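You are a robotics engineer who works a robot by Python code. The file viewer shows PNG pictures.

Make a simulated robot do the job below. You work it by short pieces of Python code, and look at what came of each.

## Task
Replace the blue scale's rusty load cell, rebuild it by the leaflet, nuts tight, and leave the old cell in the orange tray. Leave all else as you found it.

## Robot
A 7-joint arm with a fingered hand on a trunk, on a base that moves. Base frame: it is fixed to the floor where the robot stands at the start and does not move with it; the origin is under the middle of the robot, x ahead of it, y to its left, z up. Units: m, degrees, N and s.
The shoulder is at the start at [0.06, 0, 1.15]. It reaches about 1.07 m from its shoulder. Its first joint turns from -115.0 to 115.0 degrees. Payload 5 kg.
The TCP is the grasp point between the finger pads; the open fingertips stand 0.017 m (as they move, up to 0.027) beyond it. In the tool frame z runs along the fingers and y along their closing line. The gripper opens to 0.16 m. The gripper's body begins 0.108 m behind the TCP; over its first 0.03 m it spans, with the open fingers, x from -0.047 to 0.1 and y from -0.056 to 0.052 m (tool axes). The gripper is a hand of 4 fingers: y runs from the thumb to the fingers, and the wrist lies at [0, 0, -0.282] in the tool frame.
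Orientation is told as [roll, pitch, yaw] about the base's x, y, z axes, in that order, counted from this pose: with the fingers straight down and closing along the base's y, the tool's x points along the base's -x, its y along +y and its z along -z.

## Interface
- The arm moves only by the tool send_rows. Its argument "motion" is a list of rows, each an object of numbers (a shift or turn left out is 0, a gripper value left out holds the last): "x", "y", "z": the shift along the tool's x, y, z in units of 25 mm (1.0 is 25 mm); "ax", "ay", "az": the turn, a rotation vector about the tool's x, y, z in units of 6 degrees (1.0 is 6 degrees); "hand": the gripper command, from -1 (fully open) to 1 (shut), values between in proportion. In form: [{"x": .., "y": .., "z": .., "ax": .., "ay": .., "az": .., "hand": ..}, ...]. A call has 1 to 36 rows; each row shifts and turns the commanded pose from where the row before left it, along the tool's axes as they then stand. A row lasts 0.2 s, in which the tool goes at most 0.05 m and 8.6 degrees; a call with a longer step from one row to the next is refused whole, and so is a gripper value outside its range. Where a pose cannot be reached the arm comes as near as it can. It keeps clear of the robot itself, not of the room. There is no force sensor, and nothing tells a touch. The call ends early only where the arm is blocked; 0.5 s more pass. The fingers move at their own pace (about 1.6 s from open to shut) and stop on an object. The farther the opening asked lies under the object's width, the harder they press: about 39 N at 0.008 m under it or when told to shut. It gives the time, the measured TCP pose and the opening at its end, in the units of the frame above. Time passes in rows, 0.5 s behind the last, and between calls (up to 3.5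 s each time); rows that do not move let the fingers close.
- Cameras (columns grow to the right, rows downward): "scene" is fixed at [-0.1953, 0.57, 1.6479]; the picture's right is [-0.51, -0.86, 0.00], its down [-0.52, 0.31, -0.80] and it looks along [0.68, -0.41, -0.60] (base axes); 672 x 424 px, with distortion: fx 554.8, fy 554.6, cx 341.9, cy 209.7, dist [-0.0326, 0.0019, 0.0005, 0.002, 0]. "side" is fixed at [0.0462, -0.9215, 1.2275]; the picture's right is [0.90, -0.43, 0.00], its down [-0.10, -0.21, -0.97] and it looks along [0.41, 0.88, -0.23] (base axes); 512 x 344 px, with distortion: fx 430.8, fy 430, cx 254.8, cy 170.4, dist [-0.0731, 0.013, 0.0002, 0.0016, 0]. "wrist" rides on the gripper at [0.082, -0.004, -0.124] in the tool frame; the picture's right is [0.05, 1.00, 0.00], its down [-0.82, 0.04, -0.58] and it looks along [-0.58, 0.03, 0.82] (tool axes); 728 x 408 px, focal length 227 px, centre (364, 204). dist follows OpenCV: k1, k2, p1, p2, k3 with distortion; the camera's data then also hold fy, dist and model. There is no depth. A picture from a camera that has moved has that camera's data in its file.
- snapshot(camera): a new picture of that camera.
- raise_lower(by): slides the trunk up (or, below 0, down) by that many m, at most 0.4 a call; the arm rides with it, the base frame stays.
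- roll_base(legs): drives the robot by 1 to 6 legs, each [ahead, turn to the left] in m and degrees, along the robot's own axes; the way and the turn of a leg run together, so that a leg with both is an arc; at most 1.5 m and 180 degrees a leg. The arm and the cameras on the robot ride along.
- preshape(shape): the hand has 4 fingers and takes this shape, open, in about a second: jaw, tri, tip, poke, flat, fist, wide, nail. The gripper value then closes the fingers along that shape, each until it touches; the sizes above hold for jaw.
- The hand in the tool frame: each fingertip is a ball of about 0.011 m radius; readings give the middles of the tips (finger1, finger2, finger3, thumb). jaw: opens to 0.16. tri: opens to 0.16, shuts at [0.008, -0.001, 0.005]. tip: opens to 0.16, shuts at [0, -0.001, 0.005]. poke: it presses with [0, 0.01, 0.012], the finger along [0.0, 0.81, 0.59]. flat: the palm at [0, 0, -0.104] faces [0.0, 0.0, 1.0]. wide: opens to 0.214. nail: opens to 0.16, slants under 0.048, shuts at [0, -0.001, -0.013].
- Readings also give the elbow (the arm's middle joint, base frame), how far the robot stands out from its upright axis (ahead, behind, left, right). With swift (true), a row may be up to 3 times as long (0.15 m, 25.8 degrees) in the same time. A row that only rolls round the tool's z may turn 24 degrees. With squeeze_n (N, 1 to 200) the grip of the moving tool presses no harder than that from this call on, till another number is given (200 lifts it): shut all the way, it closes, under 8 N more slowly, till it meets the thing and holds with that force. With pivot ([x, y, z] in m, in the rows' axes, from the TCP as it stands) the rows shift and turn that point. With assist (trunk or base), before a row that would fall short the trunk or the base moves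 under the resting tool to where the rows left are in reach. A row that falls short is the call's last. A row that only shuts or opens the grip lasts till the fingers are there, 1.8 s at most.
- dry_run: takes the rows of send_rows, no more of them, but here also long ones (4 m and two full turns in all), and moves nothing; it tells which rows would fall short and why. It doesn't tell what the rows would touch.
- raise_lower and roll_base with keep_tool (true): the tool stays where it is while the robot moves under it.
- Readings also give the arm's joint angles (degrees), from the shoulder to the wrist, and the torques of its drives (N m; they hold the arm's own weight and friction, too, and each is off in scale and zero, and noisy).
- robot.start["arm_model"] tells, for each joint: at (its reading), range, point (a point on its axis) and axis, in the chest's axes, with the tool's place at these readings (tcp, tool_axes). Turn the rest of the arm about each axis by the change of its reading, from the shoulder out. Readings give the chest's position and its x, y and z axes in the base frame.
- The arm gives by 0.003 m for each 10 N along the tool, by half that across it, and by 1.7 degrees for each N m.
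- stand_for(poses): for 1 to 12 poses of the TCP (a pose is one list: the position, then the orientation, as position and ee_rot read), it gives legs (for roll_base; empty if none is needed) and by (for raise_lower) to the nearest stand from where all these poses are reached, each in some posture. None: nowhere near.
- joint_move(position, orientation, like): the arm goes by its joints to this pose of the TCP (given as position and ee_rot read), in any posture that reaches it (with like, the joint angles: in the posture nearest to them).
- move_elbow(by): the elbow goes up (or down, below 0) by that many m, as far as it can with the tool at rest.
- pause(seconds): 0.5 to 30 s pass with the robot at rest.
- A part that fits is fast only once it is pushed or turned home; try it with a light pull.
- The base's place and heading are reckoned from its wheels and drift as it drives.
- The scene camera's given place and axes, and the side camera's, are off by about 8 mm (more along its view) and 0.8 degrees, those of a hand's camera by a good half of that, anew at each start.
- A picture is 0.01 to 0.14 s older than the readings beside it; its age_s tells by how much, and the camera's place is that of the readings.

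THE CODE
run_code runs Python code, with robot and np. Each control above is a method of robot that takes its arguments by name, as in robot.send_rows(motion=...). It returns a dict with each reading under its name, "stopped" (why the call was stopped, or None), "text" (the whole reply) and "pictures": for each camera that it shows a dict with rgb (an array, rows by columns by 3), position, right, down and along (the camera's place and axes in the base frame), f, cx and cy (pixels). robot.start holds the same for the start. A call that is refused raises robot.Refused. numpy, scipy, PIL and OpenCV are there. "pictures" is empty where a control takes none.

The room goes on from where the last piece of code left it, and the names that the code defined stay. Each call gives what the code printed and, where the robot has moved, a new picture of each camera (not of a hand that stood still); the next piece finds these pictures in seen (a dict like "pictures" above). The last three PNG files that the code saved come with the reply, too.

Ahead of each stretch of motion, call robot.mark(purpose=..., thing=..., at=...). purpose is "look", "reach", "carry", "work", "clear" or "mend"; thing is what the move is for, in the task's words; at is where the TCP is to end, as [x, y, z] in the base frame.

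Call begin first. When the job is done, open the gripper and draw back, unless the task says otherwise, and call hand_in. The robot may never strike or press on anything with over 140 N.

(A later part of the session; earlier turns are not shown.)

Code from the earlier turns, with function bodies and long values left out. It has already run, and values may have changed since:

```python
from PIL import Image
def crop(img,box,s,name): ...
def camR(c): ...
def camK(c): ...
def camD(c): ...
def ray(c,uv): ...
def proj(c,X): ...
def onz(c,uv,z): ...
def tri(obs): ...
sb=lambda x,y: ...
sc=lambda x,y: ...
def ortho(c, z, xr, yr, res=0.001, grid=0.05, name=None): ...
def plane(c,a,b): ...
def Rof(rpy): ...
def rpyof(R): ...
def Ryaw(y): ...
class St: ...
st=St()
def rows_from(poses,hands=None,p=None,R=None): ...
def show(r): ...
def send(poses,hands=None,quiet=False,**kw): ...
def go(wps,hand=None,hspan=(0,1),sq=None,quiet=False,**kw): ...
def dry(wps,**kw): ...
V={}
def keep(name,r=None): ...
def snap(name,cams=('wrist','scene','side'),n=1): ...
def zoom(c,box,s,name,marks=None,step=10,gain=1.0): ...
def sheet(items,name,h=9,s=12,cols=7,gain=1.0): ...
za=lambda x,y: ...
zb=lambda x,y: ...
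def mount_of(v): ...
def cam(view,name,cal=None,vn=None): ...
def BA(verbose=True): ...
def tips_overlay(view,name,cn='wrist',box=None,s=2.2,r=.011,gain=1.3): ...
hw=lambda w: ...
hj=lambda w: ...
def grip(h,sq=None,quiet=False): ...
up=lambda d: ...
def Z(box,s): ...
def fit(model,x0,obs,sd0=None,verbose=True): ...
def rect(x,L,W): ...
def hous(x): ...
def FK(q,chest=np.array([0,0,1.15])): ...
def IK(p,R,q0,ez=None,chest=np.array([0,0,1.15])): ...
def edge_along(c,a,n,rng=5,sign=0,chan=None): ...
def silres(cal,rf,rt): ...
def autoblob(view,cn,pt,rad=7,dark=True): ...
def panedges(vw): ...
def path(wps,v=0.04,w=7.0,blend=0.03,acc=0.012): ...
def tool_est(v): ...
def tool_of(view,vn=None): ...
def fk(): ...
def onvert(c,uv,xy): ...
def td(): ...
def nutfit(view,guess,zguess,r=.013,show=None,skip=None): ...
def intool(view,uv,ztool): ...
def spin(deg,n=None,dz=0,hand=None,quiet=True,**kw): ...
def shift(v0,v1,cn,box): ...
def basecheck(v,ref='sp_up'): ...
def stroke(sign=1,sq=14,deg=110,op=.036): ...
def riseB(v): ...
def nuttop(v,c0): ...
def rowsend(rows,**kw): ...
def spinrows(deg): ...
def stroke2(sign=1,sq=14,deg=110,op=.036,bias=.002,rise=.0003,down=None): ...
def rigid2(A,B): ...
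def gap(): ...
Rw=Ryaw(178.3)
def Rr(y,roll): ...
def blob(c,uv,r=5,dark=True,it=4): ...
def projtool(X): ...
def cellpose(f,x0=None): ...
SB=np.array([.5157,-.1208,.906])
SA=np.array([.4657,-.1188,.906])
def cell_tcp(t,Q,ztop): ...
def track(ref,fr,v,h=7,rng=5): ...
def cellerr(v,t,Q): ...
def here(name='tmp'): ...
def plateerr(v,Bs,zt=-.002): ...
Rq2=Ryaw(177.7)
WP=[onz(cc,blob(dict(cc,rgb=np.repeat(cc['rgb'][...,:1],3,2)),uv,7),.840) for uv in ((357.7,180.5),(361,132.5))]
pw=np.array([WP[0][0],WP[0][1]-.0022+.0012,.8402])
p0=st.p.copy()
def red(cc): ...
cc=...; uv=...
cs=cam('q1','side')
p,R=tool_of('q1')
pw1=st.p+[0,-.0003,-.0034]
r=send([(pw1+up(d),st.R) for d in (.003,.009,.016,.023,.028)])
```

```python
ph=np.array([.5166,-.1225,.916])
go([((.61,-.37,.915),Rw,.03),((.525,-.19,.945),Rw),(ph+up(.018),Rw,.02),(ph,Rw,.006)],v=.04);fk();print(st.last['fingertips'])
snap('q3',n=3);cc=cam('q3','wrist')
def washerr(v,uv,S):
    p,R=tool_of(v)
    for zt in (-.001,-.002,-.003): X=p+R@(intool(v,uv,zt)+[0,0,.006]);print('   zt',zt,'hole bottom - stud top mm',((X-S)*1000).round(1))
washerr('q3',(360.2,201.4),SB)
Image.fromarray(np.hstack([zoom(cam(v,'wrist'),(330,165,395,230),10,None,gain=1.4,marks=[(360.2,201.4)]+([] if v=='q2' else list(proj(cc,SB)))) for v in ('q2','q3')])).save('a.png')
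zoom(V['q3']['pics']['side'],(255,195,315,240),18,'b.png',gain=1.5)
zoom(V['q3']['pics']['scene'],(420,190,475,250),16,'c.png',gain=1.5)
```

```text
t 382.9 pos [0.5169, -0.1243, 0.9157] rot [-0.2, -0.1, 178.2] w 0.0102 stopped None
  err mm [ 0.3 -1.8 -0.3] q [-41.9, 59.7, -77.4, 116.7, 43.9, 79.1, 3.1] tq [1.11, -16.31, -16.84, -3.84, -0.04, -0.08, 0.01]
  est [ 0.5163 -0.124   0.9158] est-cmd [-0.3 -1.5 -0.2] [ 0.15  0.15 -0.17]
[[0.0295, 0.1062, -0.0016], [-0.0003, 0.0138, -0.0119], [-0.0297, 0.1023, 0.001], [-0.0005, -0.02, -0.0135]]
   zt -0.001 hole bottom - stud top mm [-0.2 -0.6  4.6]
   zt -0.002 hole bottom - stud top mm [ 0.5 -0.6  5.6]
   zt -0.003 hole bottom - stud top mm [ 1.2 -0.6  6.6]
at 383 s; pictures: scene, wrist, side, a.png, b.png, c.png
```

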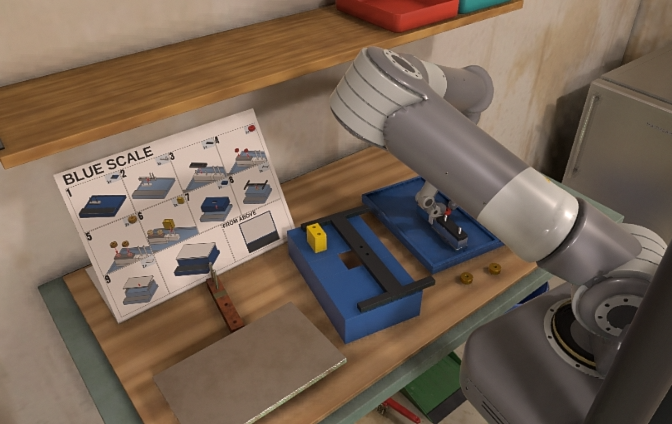

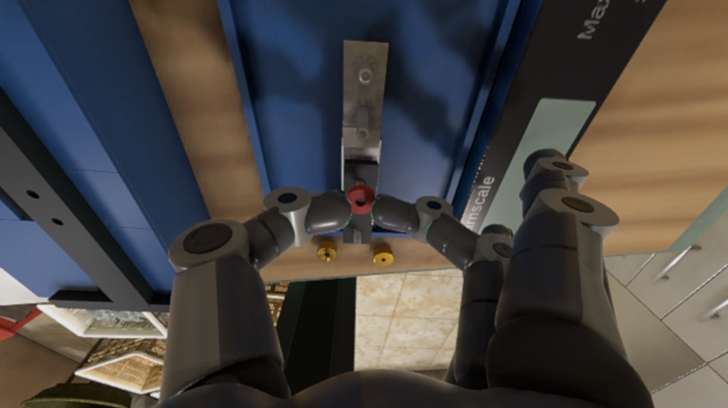

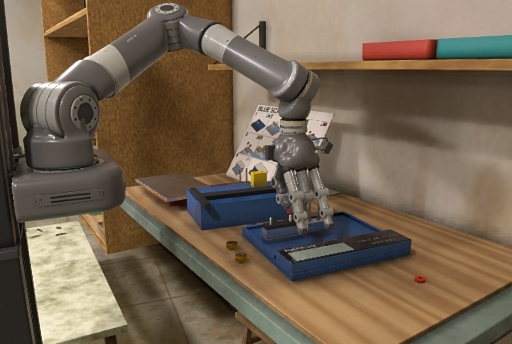

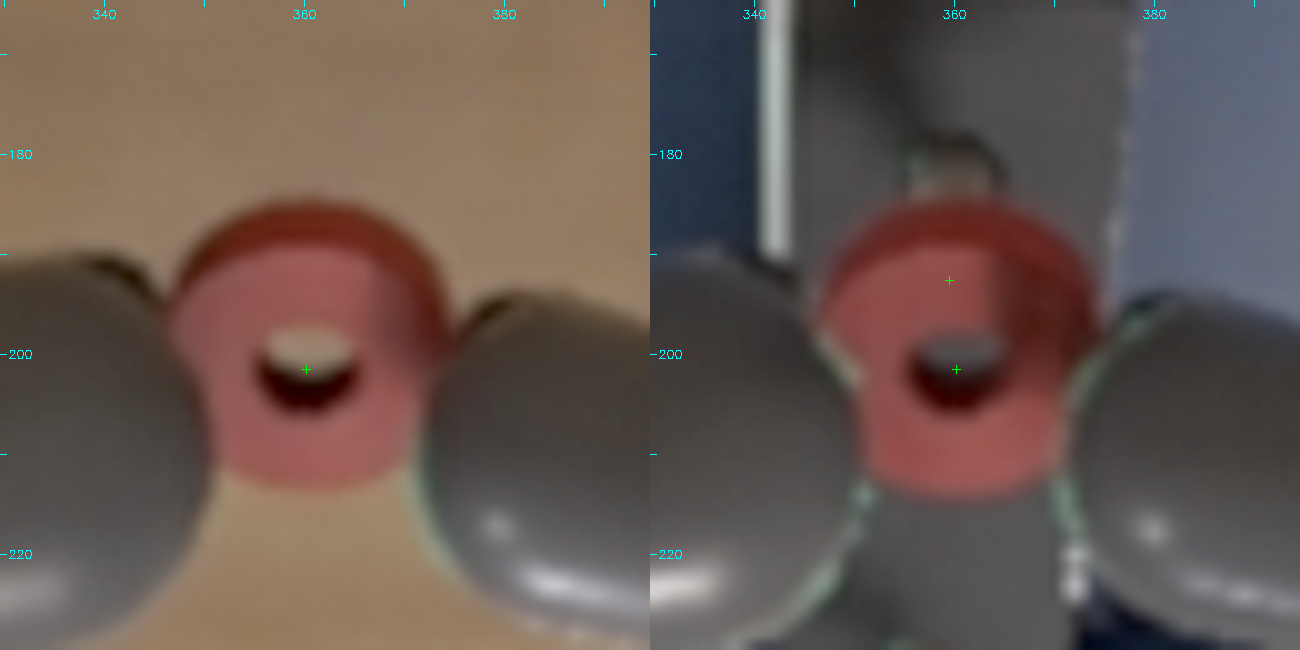

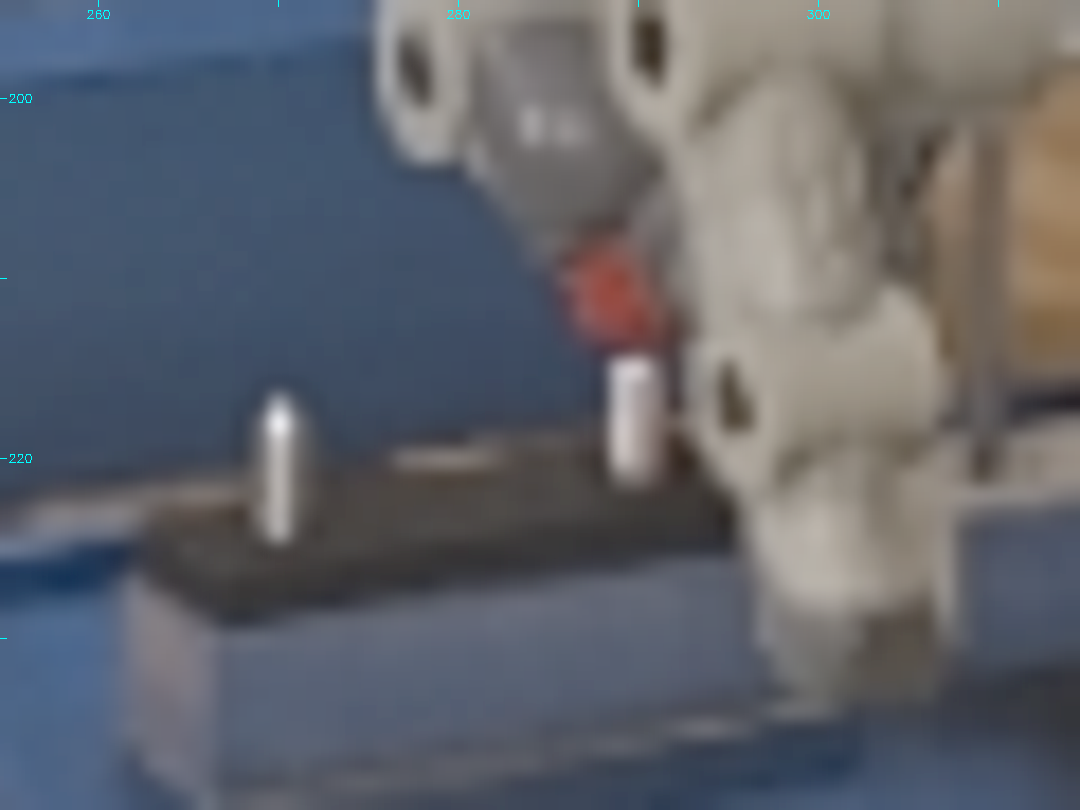

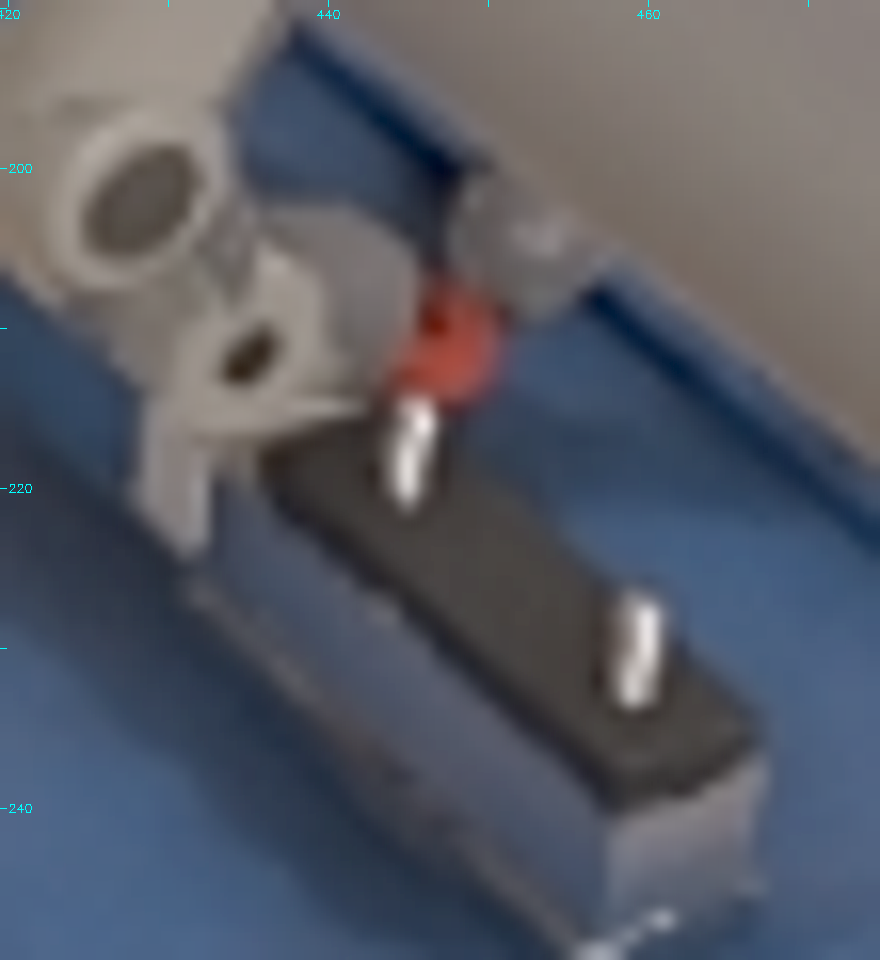

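```python
p0=st.p+[-.0002,.0005,0]
r=send([(p0+up(-d),Rw) for d in (.001,.003,.005,.007,.009)]);fk();print(r['fingertips'])
snap('q4',n=3);cc=cam('q4','wrist');washerr('q4',(360.2,201.4),SB)
Image.fromarray(np.hstack([zoom(cam(v,'wrist'),(330,165,395,230),10,None,gain=1.4,marks=[(360.2,201.4)]) for v in ('q3','q4')])).save('a.png')
zoom(V['q4']['pics']['side'],(255,195,315,240),18,'b.png',gain=1.5)
```

```text
t 384.3 pos [0.5172, -0.1233, 0.9065] rot [-0.2, -0.2, 178.1] w 0.0101 stopped None
  err mm [ 0.8 -1.3 -0.5] q [-41.8, 60.3, -76.5, 117.1, 45.3, 78.3, 2.9] tq [0.59, -16.56, -16.5, -3.44, 0.12, -0.36, -0.05]
  est [ 0.5161 -0.1224  0.9066] est-cmd [-0.3 -0.4 -0.4] [ 0.19  0.19 -0.19]
[[0.0295, 0.1062, -0.0016], [-0.0003, 0.0138, -0.0119], [-0.0297, 0.1023, 0.001], [0.0003, -0.02, -0.0136]]
   zt -0.001 hole bottom - stud top mm [-0.7  1.  -4.2]
   zt -0.002 hole bottom - stud top mm [ 0.   1.  -3.3]
   zt -0.003 hole bottom - stud top mm [ 0.7  1.  -2.3]
at 384 s; pictures: scene, wrist, side, a.png, b.png
```

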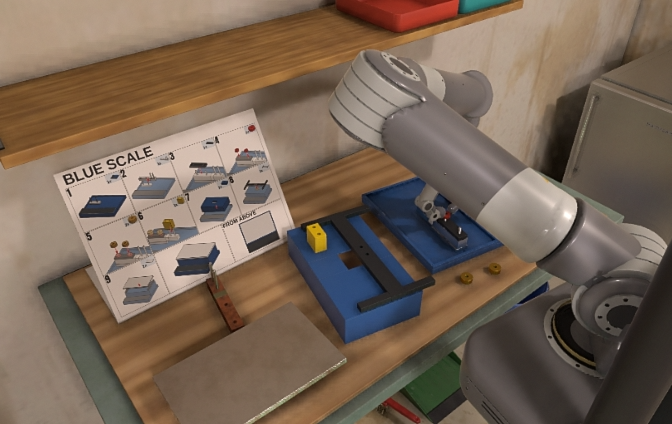

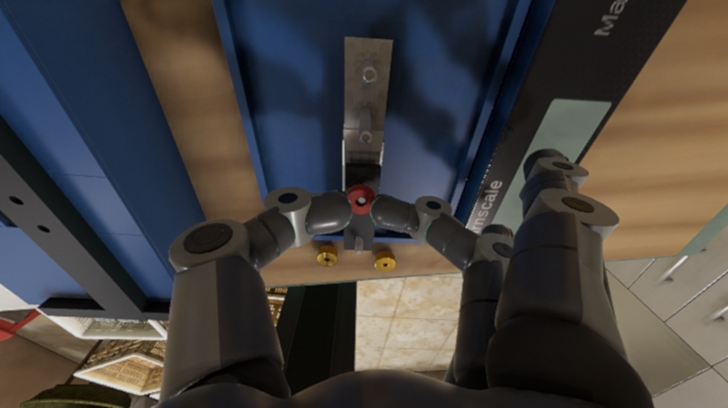

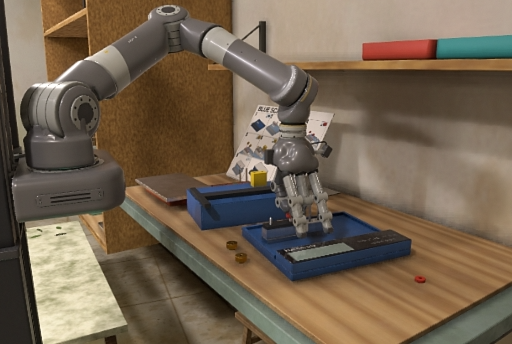

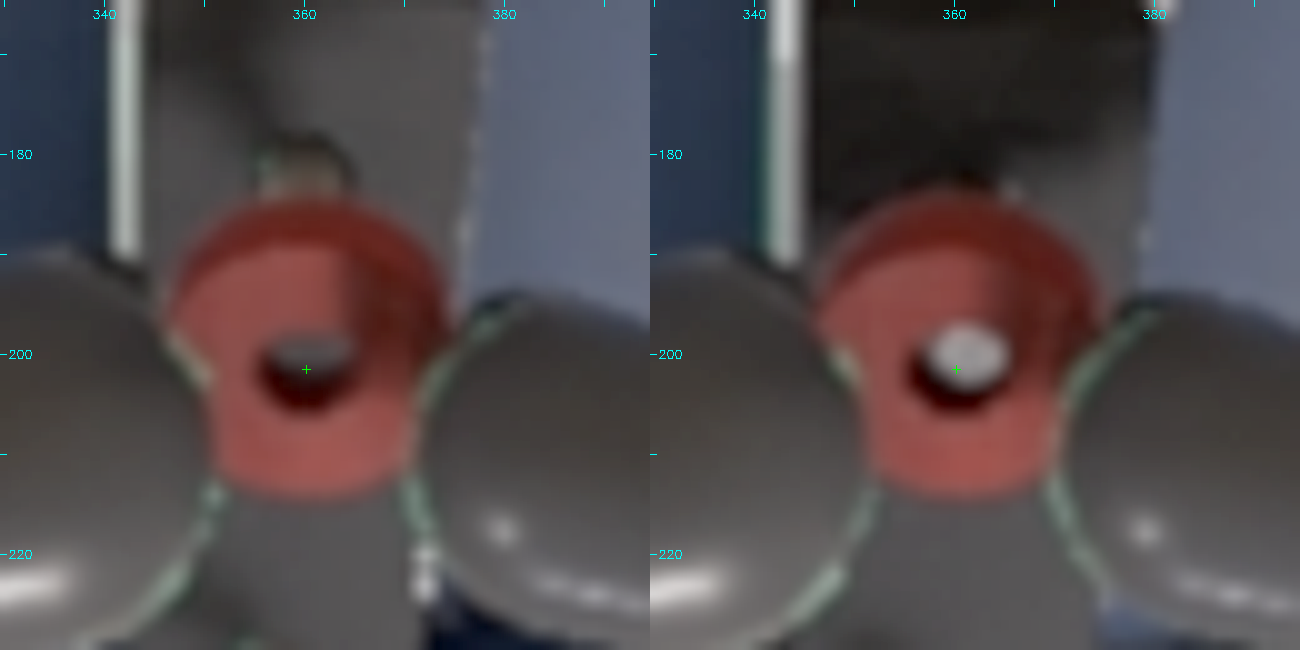

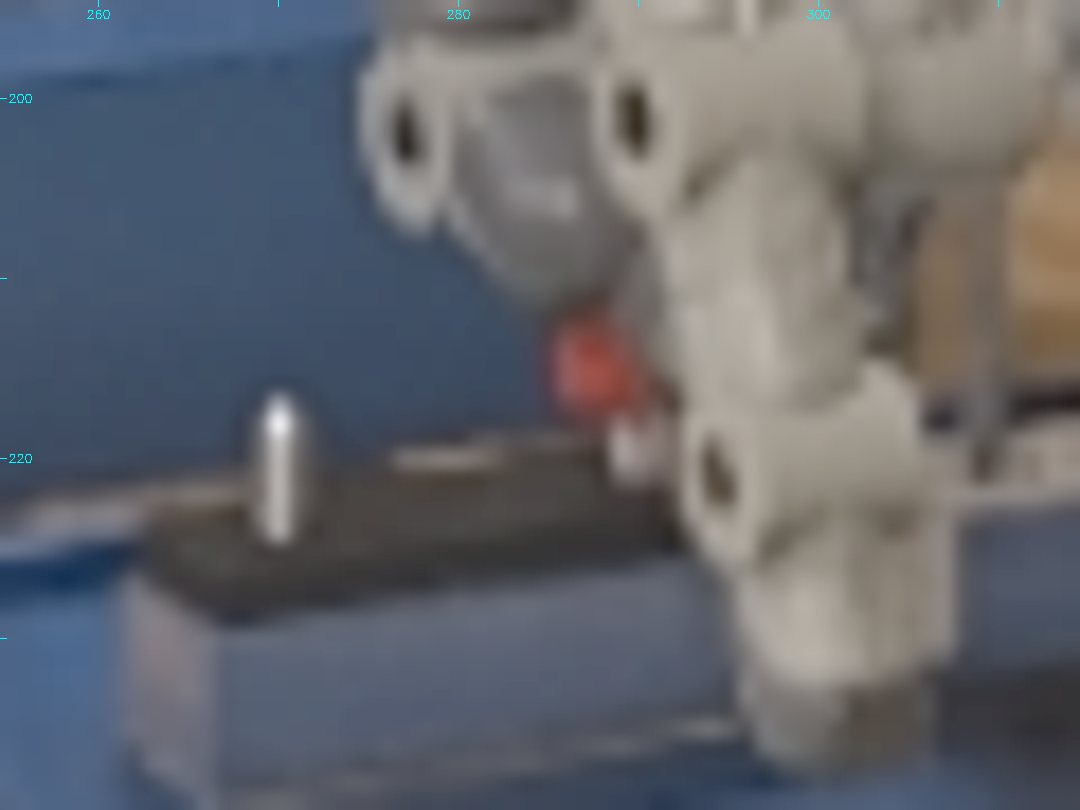

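```python
pseat=np.r_[st.p[:2]+[0,-.0007],.8905]
go([(pseat,Rw,.004)]);fk();print(st.last['fingertips'])
snap('q5',n=3)
Image.fromarray(np.hstack([zoom(cam(v,'wrist'),(330,165,395,230),10,None,gain=1.4,marks=[(360.2,201.4)]) for v in ('q4','q5')])).save('a.png')
Image.fromarray(np.vstack([zoom(V[v]['pics']['side'],(255,205,315,235),18,None,gain=1.5) for v in ('w1','q5')])).save('b.png')
```

```text
t 385.8 pos [0.5147, -0.1231, 0.8919] rot [-0.2, 0.0, 178.1] w 0.0111 stopped None
  err mm [-1.7 -0.4  1.4] q [-41.0, 61.3, -75.0, 117.3, 47.5, 77.0, 2.4] tq [1.61, -14.89, -13.5, -2.86, -0.03, -0.49, -0.07]
  est [ 0.5148 -0.1228  0.8923] est-cmd [-1.6 -0.1  1.8] [ 0.2   0.01 -0.19]
[[0.0295, 0.1062, -0.0016], [-0.0003, 0.0138, -0.0119], [-0.0297, 0.1023, 0.001], [0.0003, -0.02, -0.0136]]
at 386 s; pictures: scene, wrist, side, a.png, b.png
```

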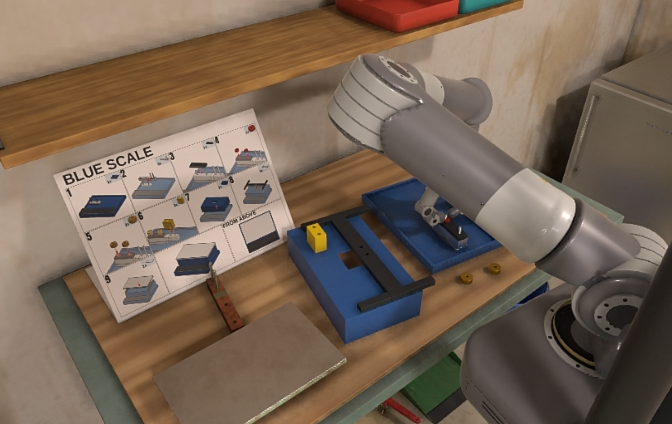

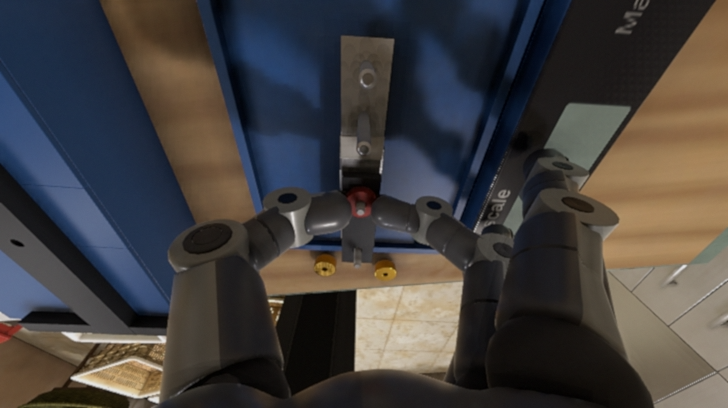

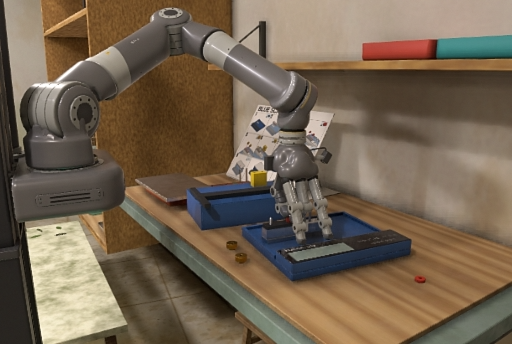

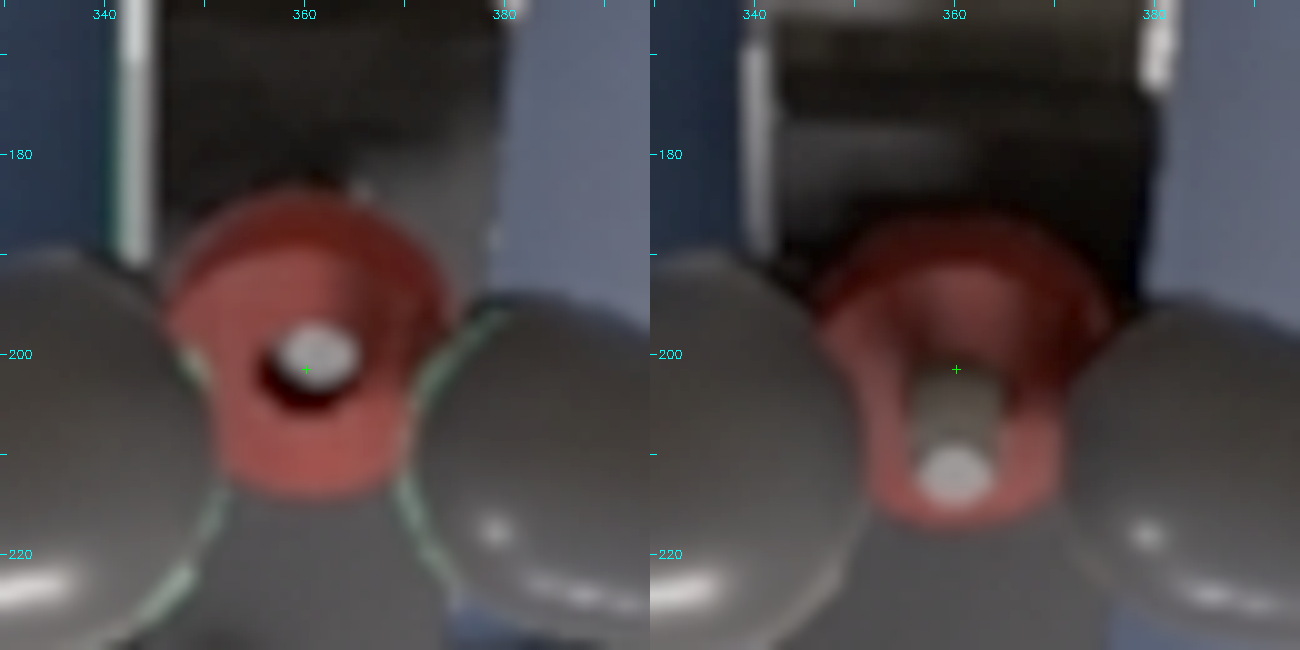

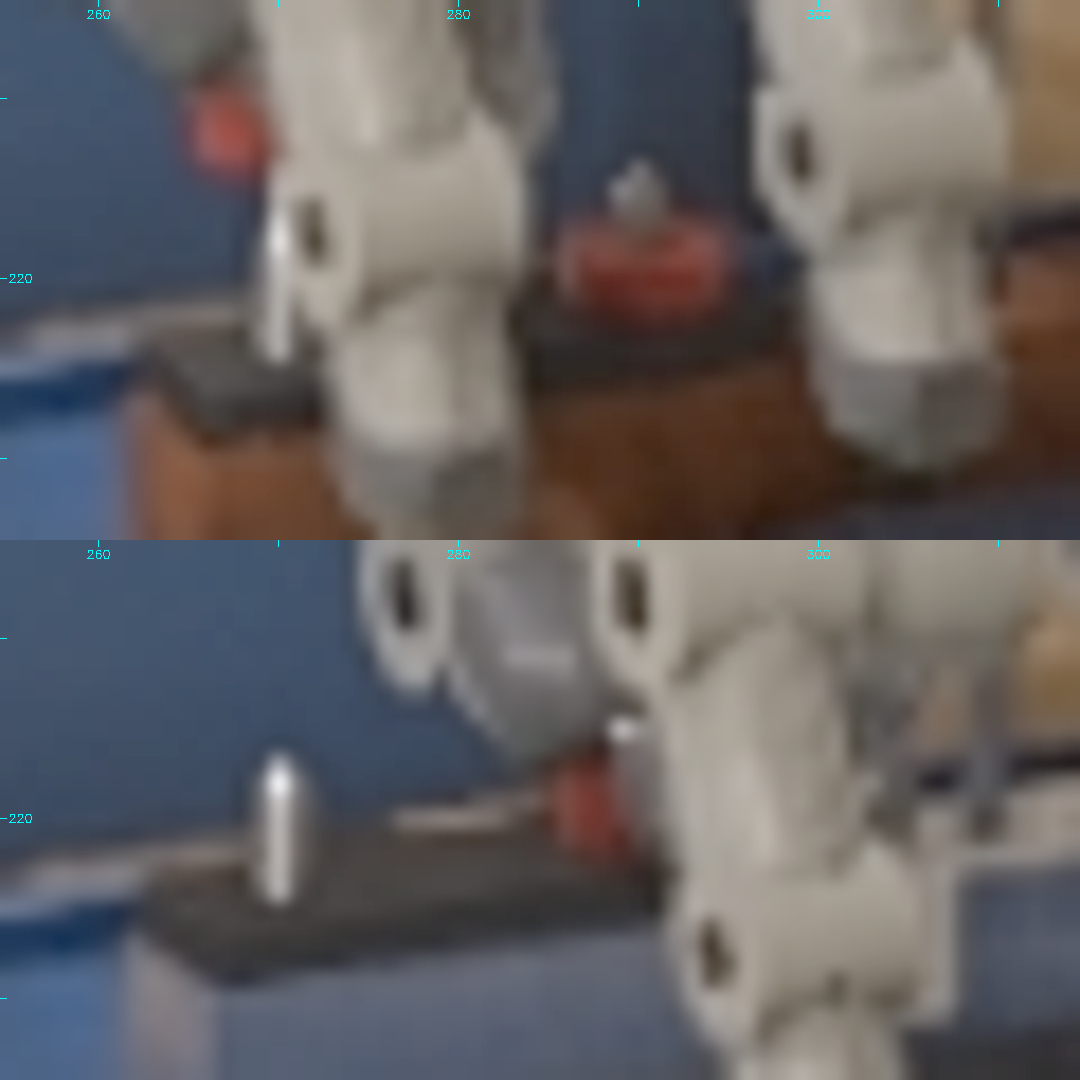

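```python
cc=red(cam('q1','wrist'));W1,W2=[onz(cc,blob(cc,uv,7),.8378) for uv in ((362.6,199),(367,148))];print(W1,W2)
grip(hj(.031),quiet=True)
pw2=np.array([W2[0]+.0018,W2[1]-.0010,.8368]);print(pw2)
robot.mark(purpose='reach',thing='second red washer',at=pw2.tolist())
p0=st.p.copy()
go([(p0+up(.035),Rw,.02),((.525,-.19,.935),Rw),((.64,-.365,.905),Rw),(pw2+up(.022),Rw,.02),(pw2+up(.005),Rw,.006),(pw2,Rw,.003)],v=.04);fk();print(st.last['fingertips'])
snap('q6',n=2);cc=cam('q6','wrist')
uv=blob(red(cc),proj(cc,W2)[0],7);print(uv,[intool('q6',uv,z) for z in (-.002,-.003,)])
zoom(cc,(290,150,440,240),7,'a.png',gain=1.4,marks=proj(cc,W2))
Image.fromarray(np.vstack([zoom(V[v]['pics']['side'],(255,208,310,235),20,None,gain=1.5) for v in ('w2','q6')])).save('b.png')
```

```text
[ 0.6179 -0.3812  0.8378] [ 0.6531 -0.3831  0.8378]
[ 0.6549 -0.3841  0.8368]
t 391.3 pos [0.6544, -0.3864, 0.8346] rot [-0.1, -0.1, 178.2] w 0.0314 stopped None
  err mm [-0.5384 -2.2784 -2.2   ] q [5.0, 78.4, -64.6, 62.1, 41.2, 88.1, 5.0] tq [1.02, -26.86, -16.14, -3.33, 0.07, -0.43, -0.06]
  est [ 0.6541 -0.3859  0.8337] est-cmd [-0.9 -1.8 -3.1] [ 0.09  0.1  -0.19]
[[0.0295, 0.1253, -0.0147], [0.0001, 0.0259, -0.0117], [-0.03, 0.1213, -0.0125], [0.0, -0.0286, -0.0145]]
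[360.2006 202.297 ] [array([-0.001 , -0.0026, -0.002 ]), array([-0.0003, -0.0026, -0.003 ])]
at 391 s; pictures: scene, wrist, side, a.png, b.png
```

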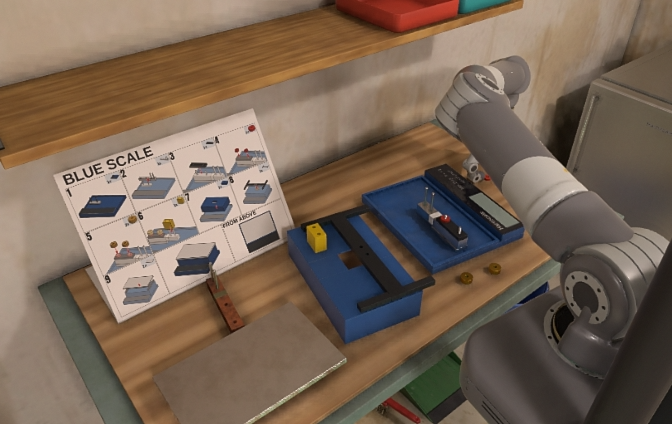

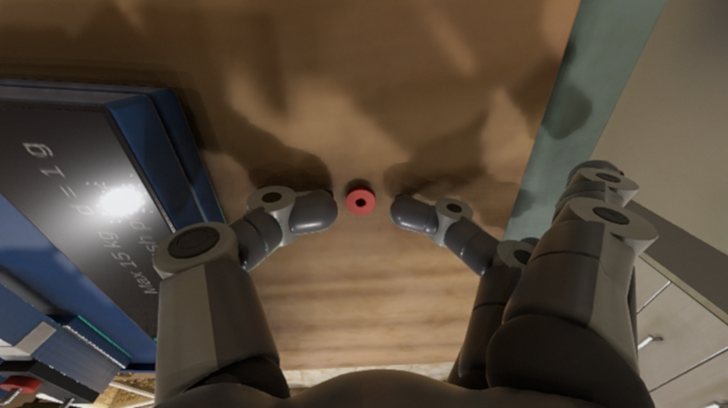

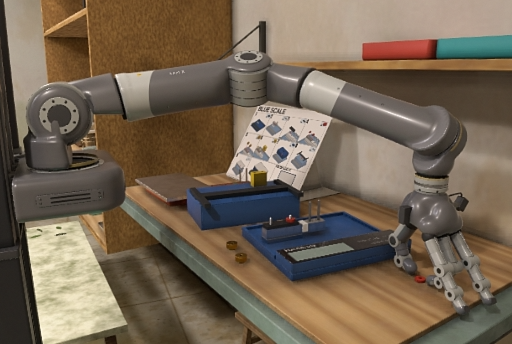

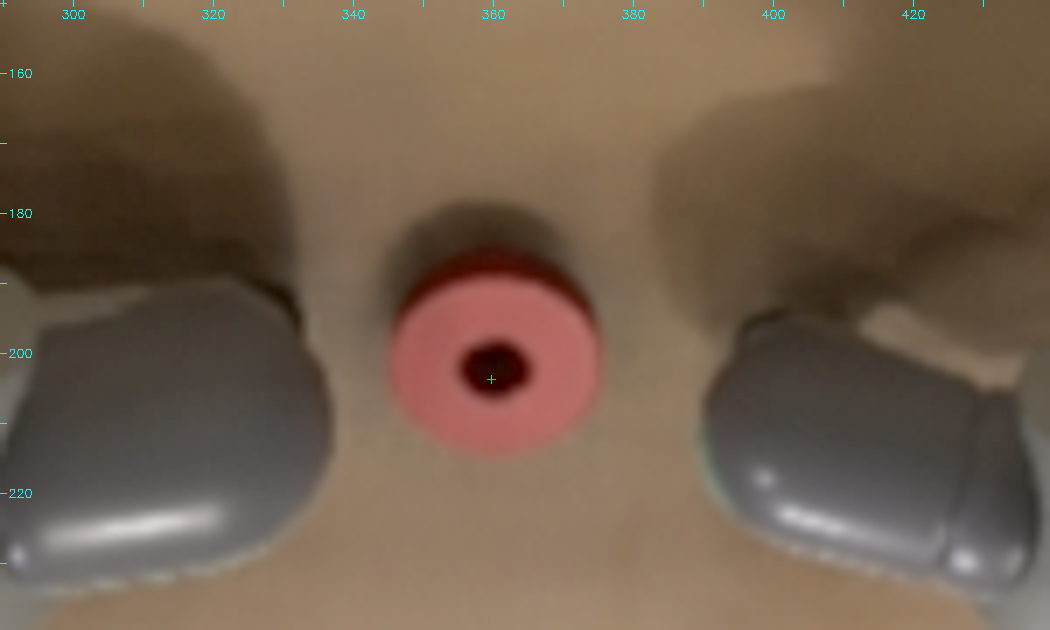

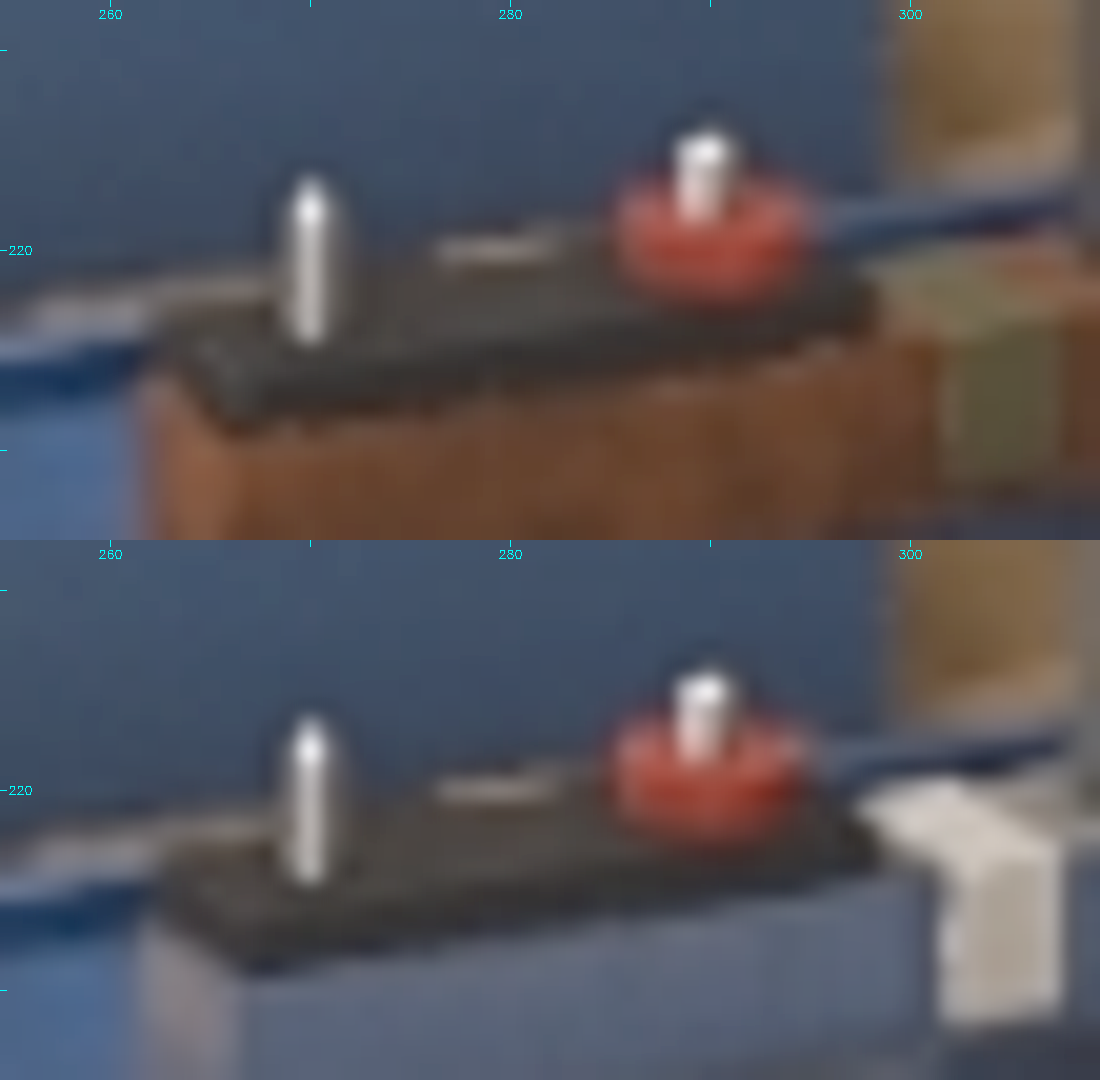

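```python
grip(1,5)
robot.mark(purpose='carry',thing='second red washer',at=[.466,-.121,.892])
r=send([(pw2+up(d),st.R) for d in (.003,.009,.016,.023,.028)]);print(r['fingertips'],gap())
assert .009<gap()<.016
ph=np.array([.4666,-.1207,.9145])
go([((.645,-.37,.915),Rw,.03),((.49,-.19,.945),Rw),(ph+up(.018),Rw,.02),(ph,Rw,.006)],v=.04);fk();print(st.last['fingertips'])
snap('q7',n=3);cc=cam('q7','wrist')
washerr('q7',(360.2,201.4),SA)
Image.fromarray(np.hstack([zoom(cam(v,'wrist'),(330,165,395,230),10,None,gain=1.4,marks=[(360.2,201.4)]+([] if v=='q3' else list(proj(cc,SA)))) for v in ('q3','q7')])).save('a.png')
zoom(V['q7']['pics']['side'],(245,195,305,240),18,'b.png',gain=1.5)
zoom(V['q7']['pics']['scene'],(425,195,480,255),16,'c.png',gain=1.5)
```

```text
t 393.0 pos [0.6544, -0.3862, 0.8346] rot [-0.1, -0.1, 178.2] w 0.0093 stopped None
  err mm [-0.5384 -2.0784 -2.2   ] q [5.0, 78.4, -64.6, 62.1, 41.2, 88.1, 4.9] tq [0.65, -27.82, -15.44, -3.37, -0.01, -0.26, -0.11]
  tips [[0.0299, 0.1155, -0.0094], [-0.0004, 0.0131, -0.0118], [-0.0301, 0.1152, -0.0065], [-0.0001, -0.021, -0.0145]]
t 394.4 pos [0.654, -0.3854, 0.8624] rot [0.0, -0.1, 178.0] w 0.0091 stopped None
  err mm [-0.9384 -1.2784 -2.4   ] q [4.3, 76.9, -66.6, 62.4, 40.0, 91.0, 3.7] tq [0.96, -27.53, -16.17, -3.33, -0.04, -0.19, -0.11]
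[[0.0302, 0.1015, 0.0022], [0.0, 0.0136, -0.0119], [-0.0294, 0.0992, 0.0021], [-0.0002, -0.0203, -0.0139]] 0.011300000000000001
t 398.1 pos [0.4657, -0.1208, 0.9135] rot [-0.1, -0.1, 178.0] w 0.0091 stopped None
  err mm [-0.9 -0.1 -1. ] q [-45.6, 57.3, -79.6, 125.6, 45.7, 75.6, -0.9] tq [0.68, -15.17, -16.72, -3.55, 0.13, -0.37, -0.06]
  est [ 0.466  -0.1214  0.9136] est-cmd [-0.6 -0.7 -0.9] [ 0.07  0.11 -0.21]
[[0.0302, 0.1015, 0.0022], [0.0, 0.0136, -0.0119], [-0.0294, 0.0992, 0.0021], [-0.0002, -0.0203, -0.0139]]
   zt -0.001 hole bottom - stud top mm [-0.7 -0.3  2.4]
   zt -0.002 hole bottom - stud top mm [ 0.  -0.3  3.4]
   zt -0.003 hole bottom - stud top mm [ 0.7 -0.3  4.4]
at 398 s; pictures: scene, wrist, side, a.png, b.png, c.png
```

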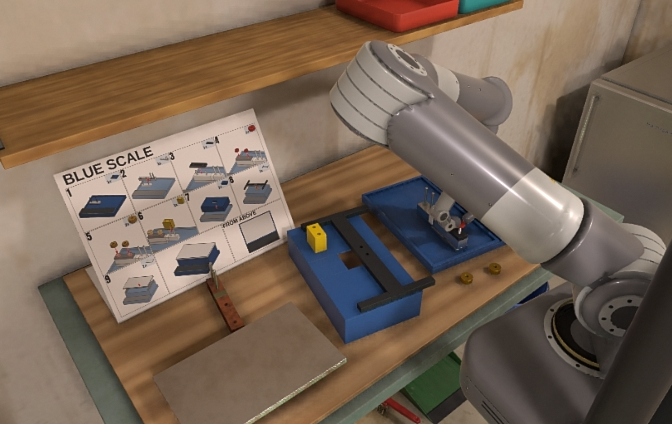

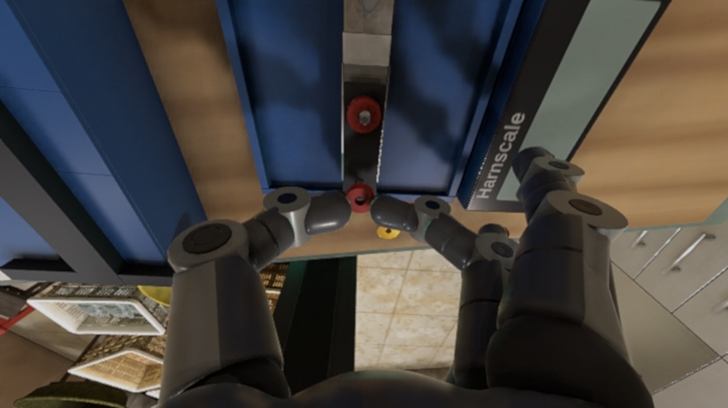

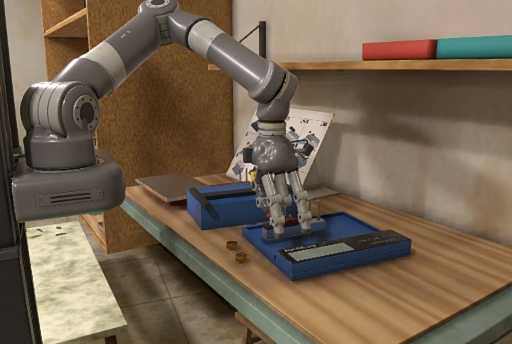

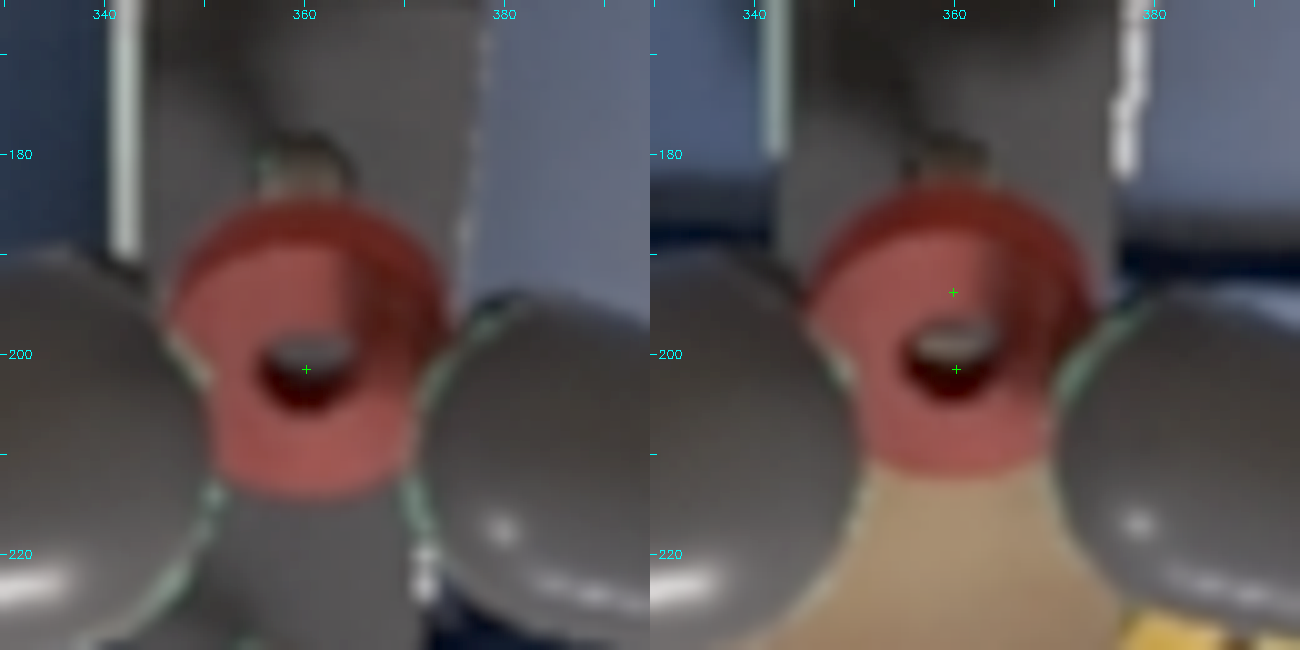

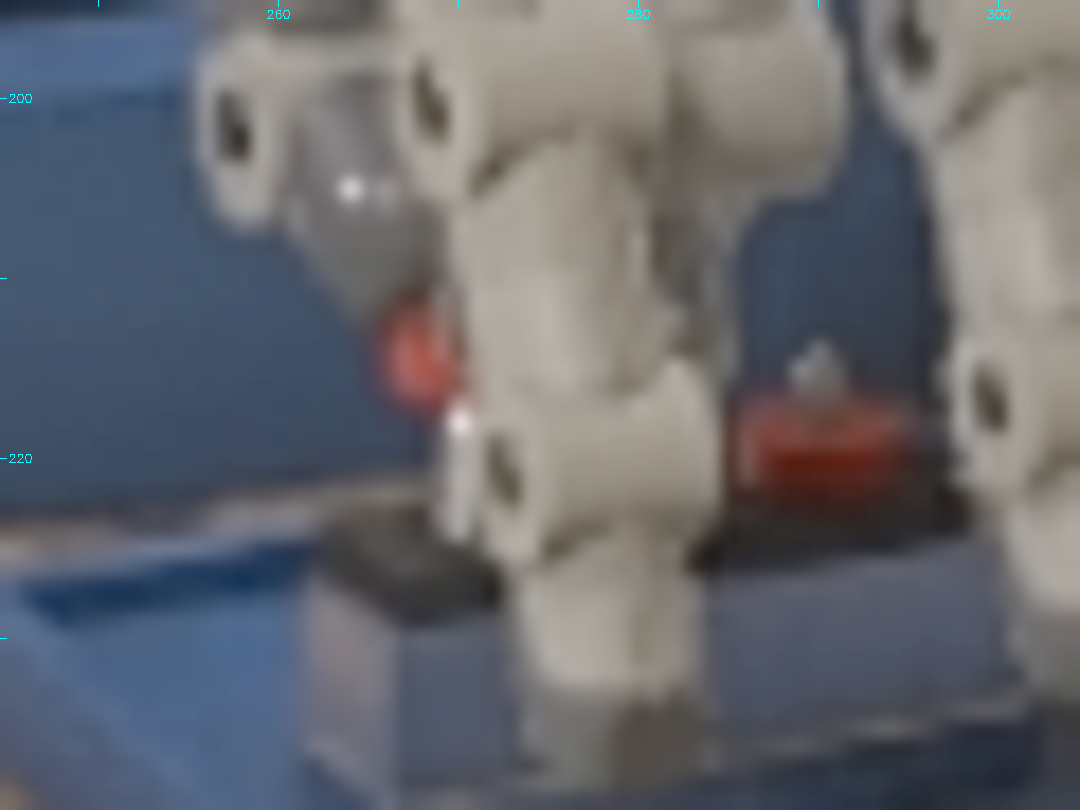

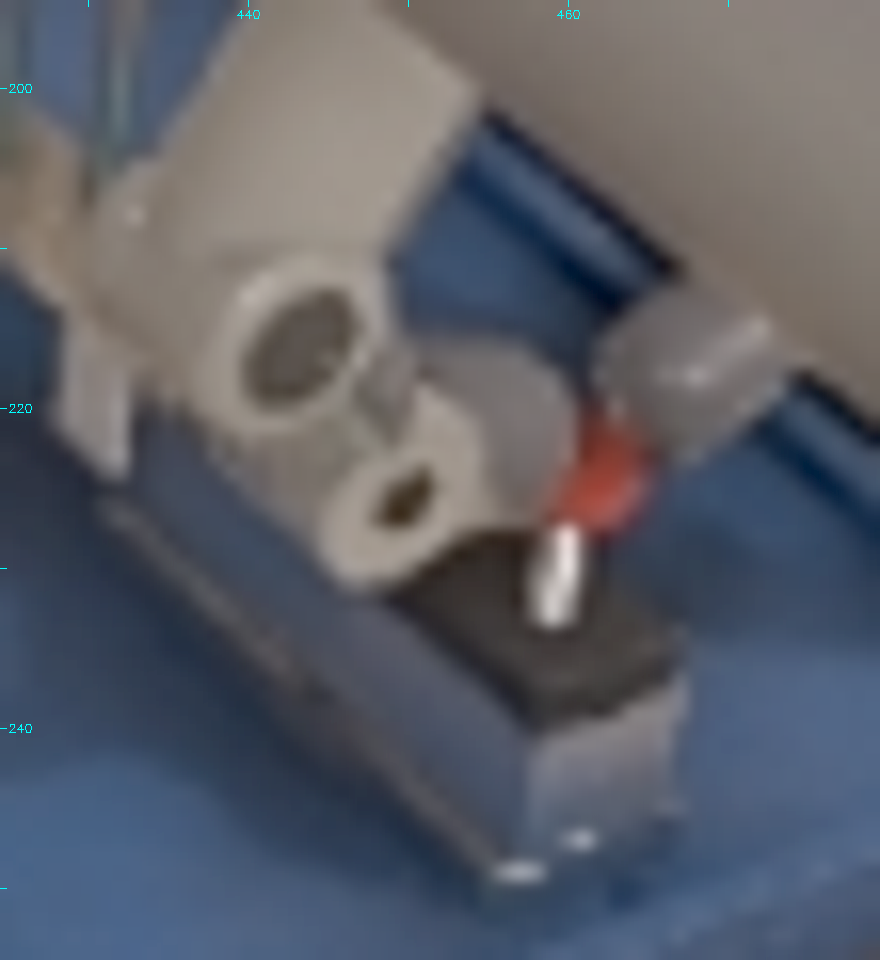

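```python
p0=st.p+[-.0002,-.0002,0]
r=send([(p0+up(-d),Rw) for d in (.001,.003,.005,.007)]);fk();print(r['fingertips'])
snap('q8',n=3)
Image.fromarray(np.hstack([zoom(cam(v,'wrist'),(330,165,395,230),10,None,gain=1.4,marks=[(359.5,200.3)]) for v in ('q7','q8')])).save('a.png')
```

```text
t 399.2 pos [0.4665, -0.1211, 0.9059] rot [-0.1, -0.1, 177.9] w 0.0091 stopped None
  err mm [ 0.1 -0.2 -1.6] q [-45.1, 57.8, -78.8, 125.8, 46.8, 75.0, -1.1] tq [0.69, -14.76, -15.77, -3.45, 0.55, -0.28, -0.04]
  est [ 0.4659 -0.1222  0.9065] est-cmd [-0.5 -1.3 -1. ] [ 0.05  0.12 -0.37]
[[0.0302, 0.1015, 0.0022], [0.0, 0.0136, -0.0119], [-0.0294, 0.0992, 0.0021], [-0.0002, -0.0203, -0.0139]]
at 399 s; pictures: scene, wrist, side, a.png
```

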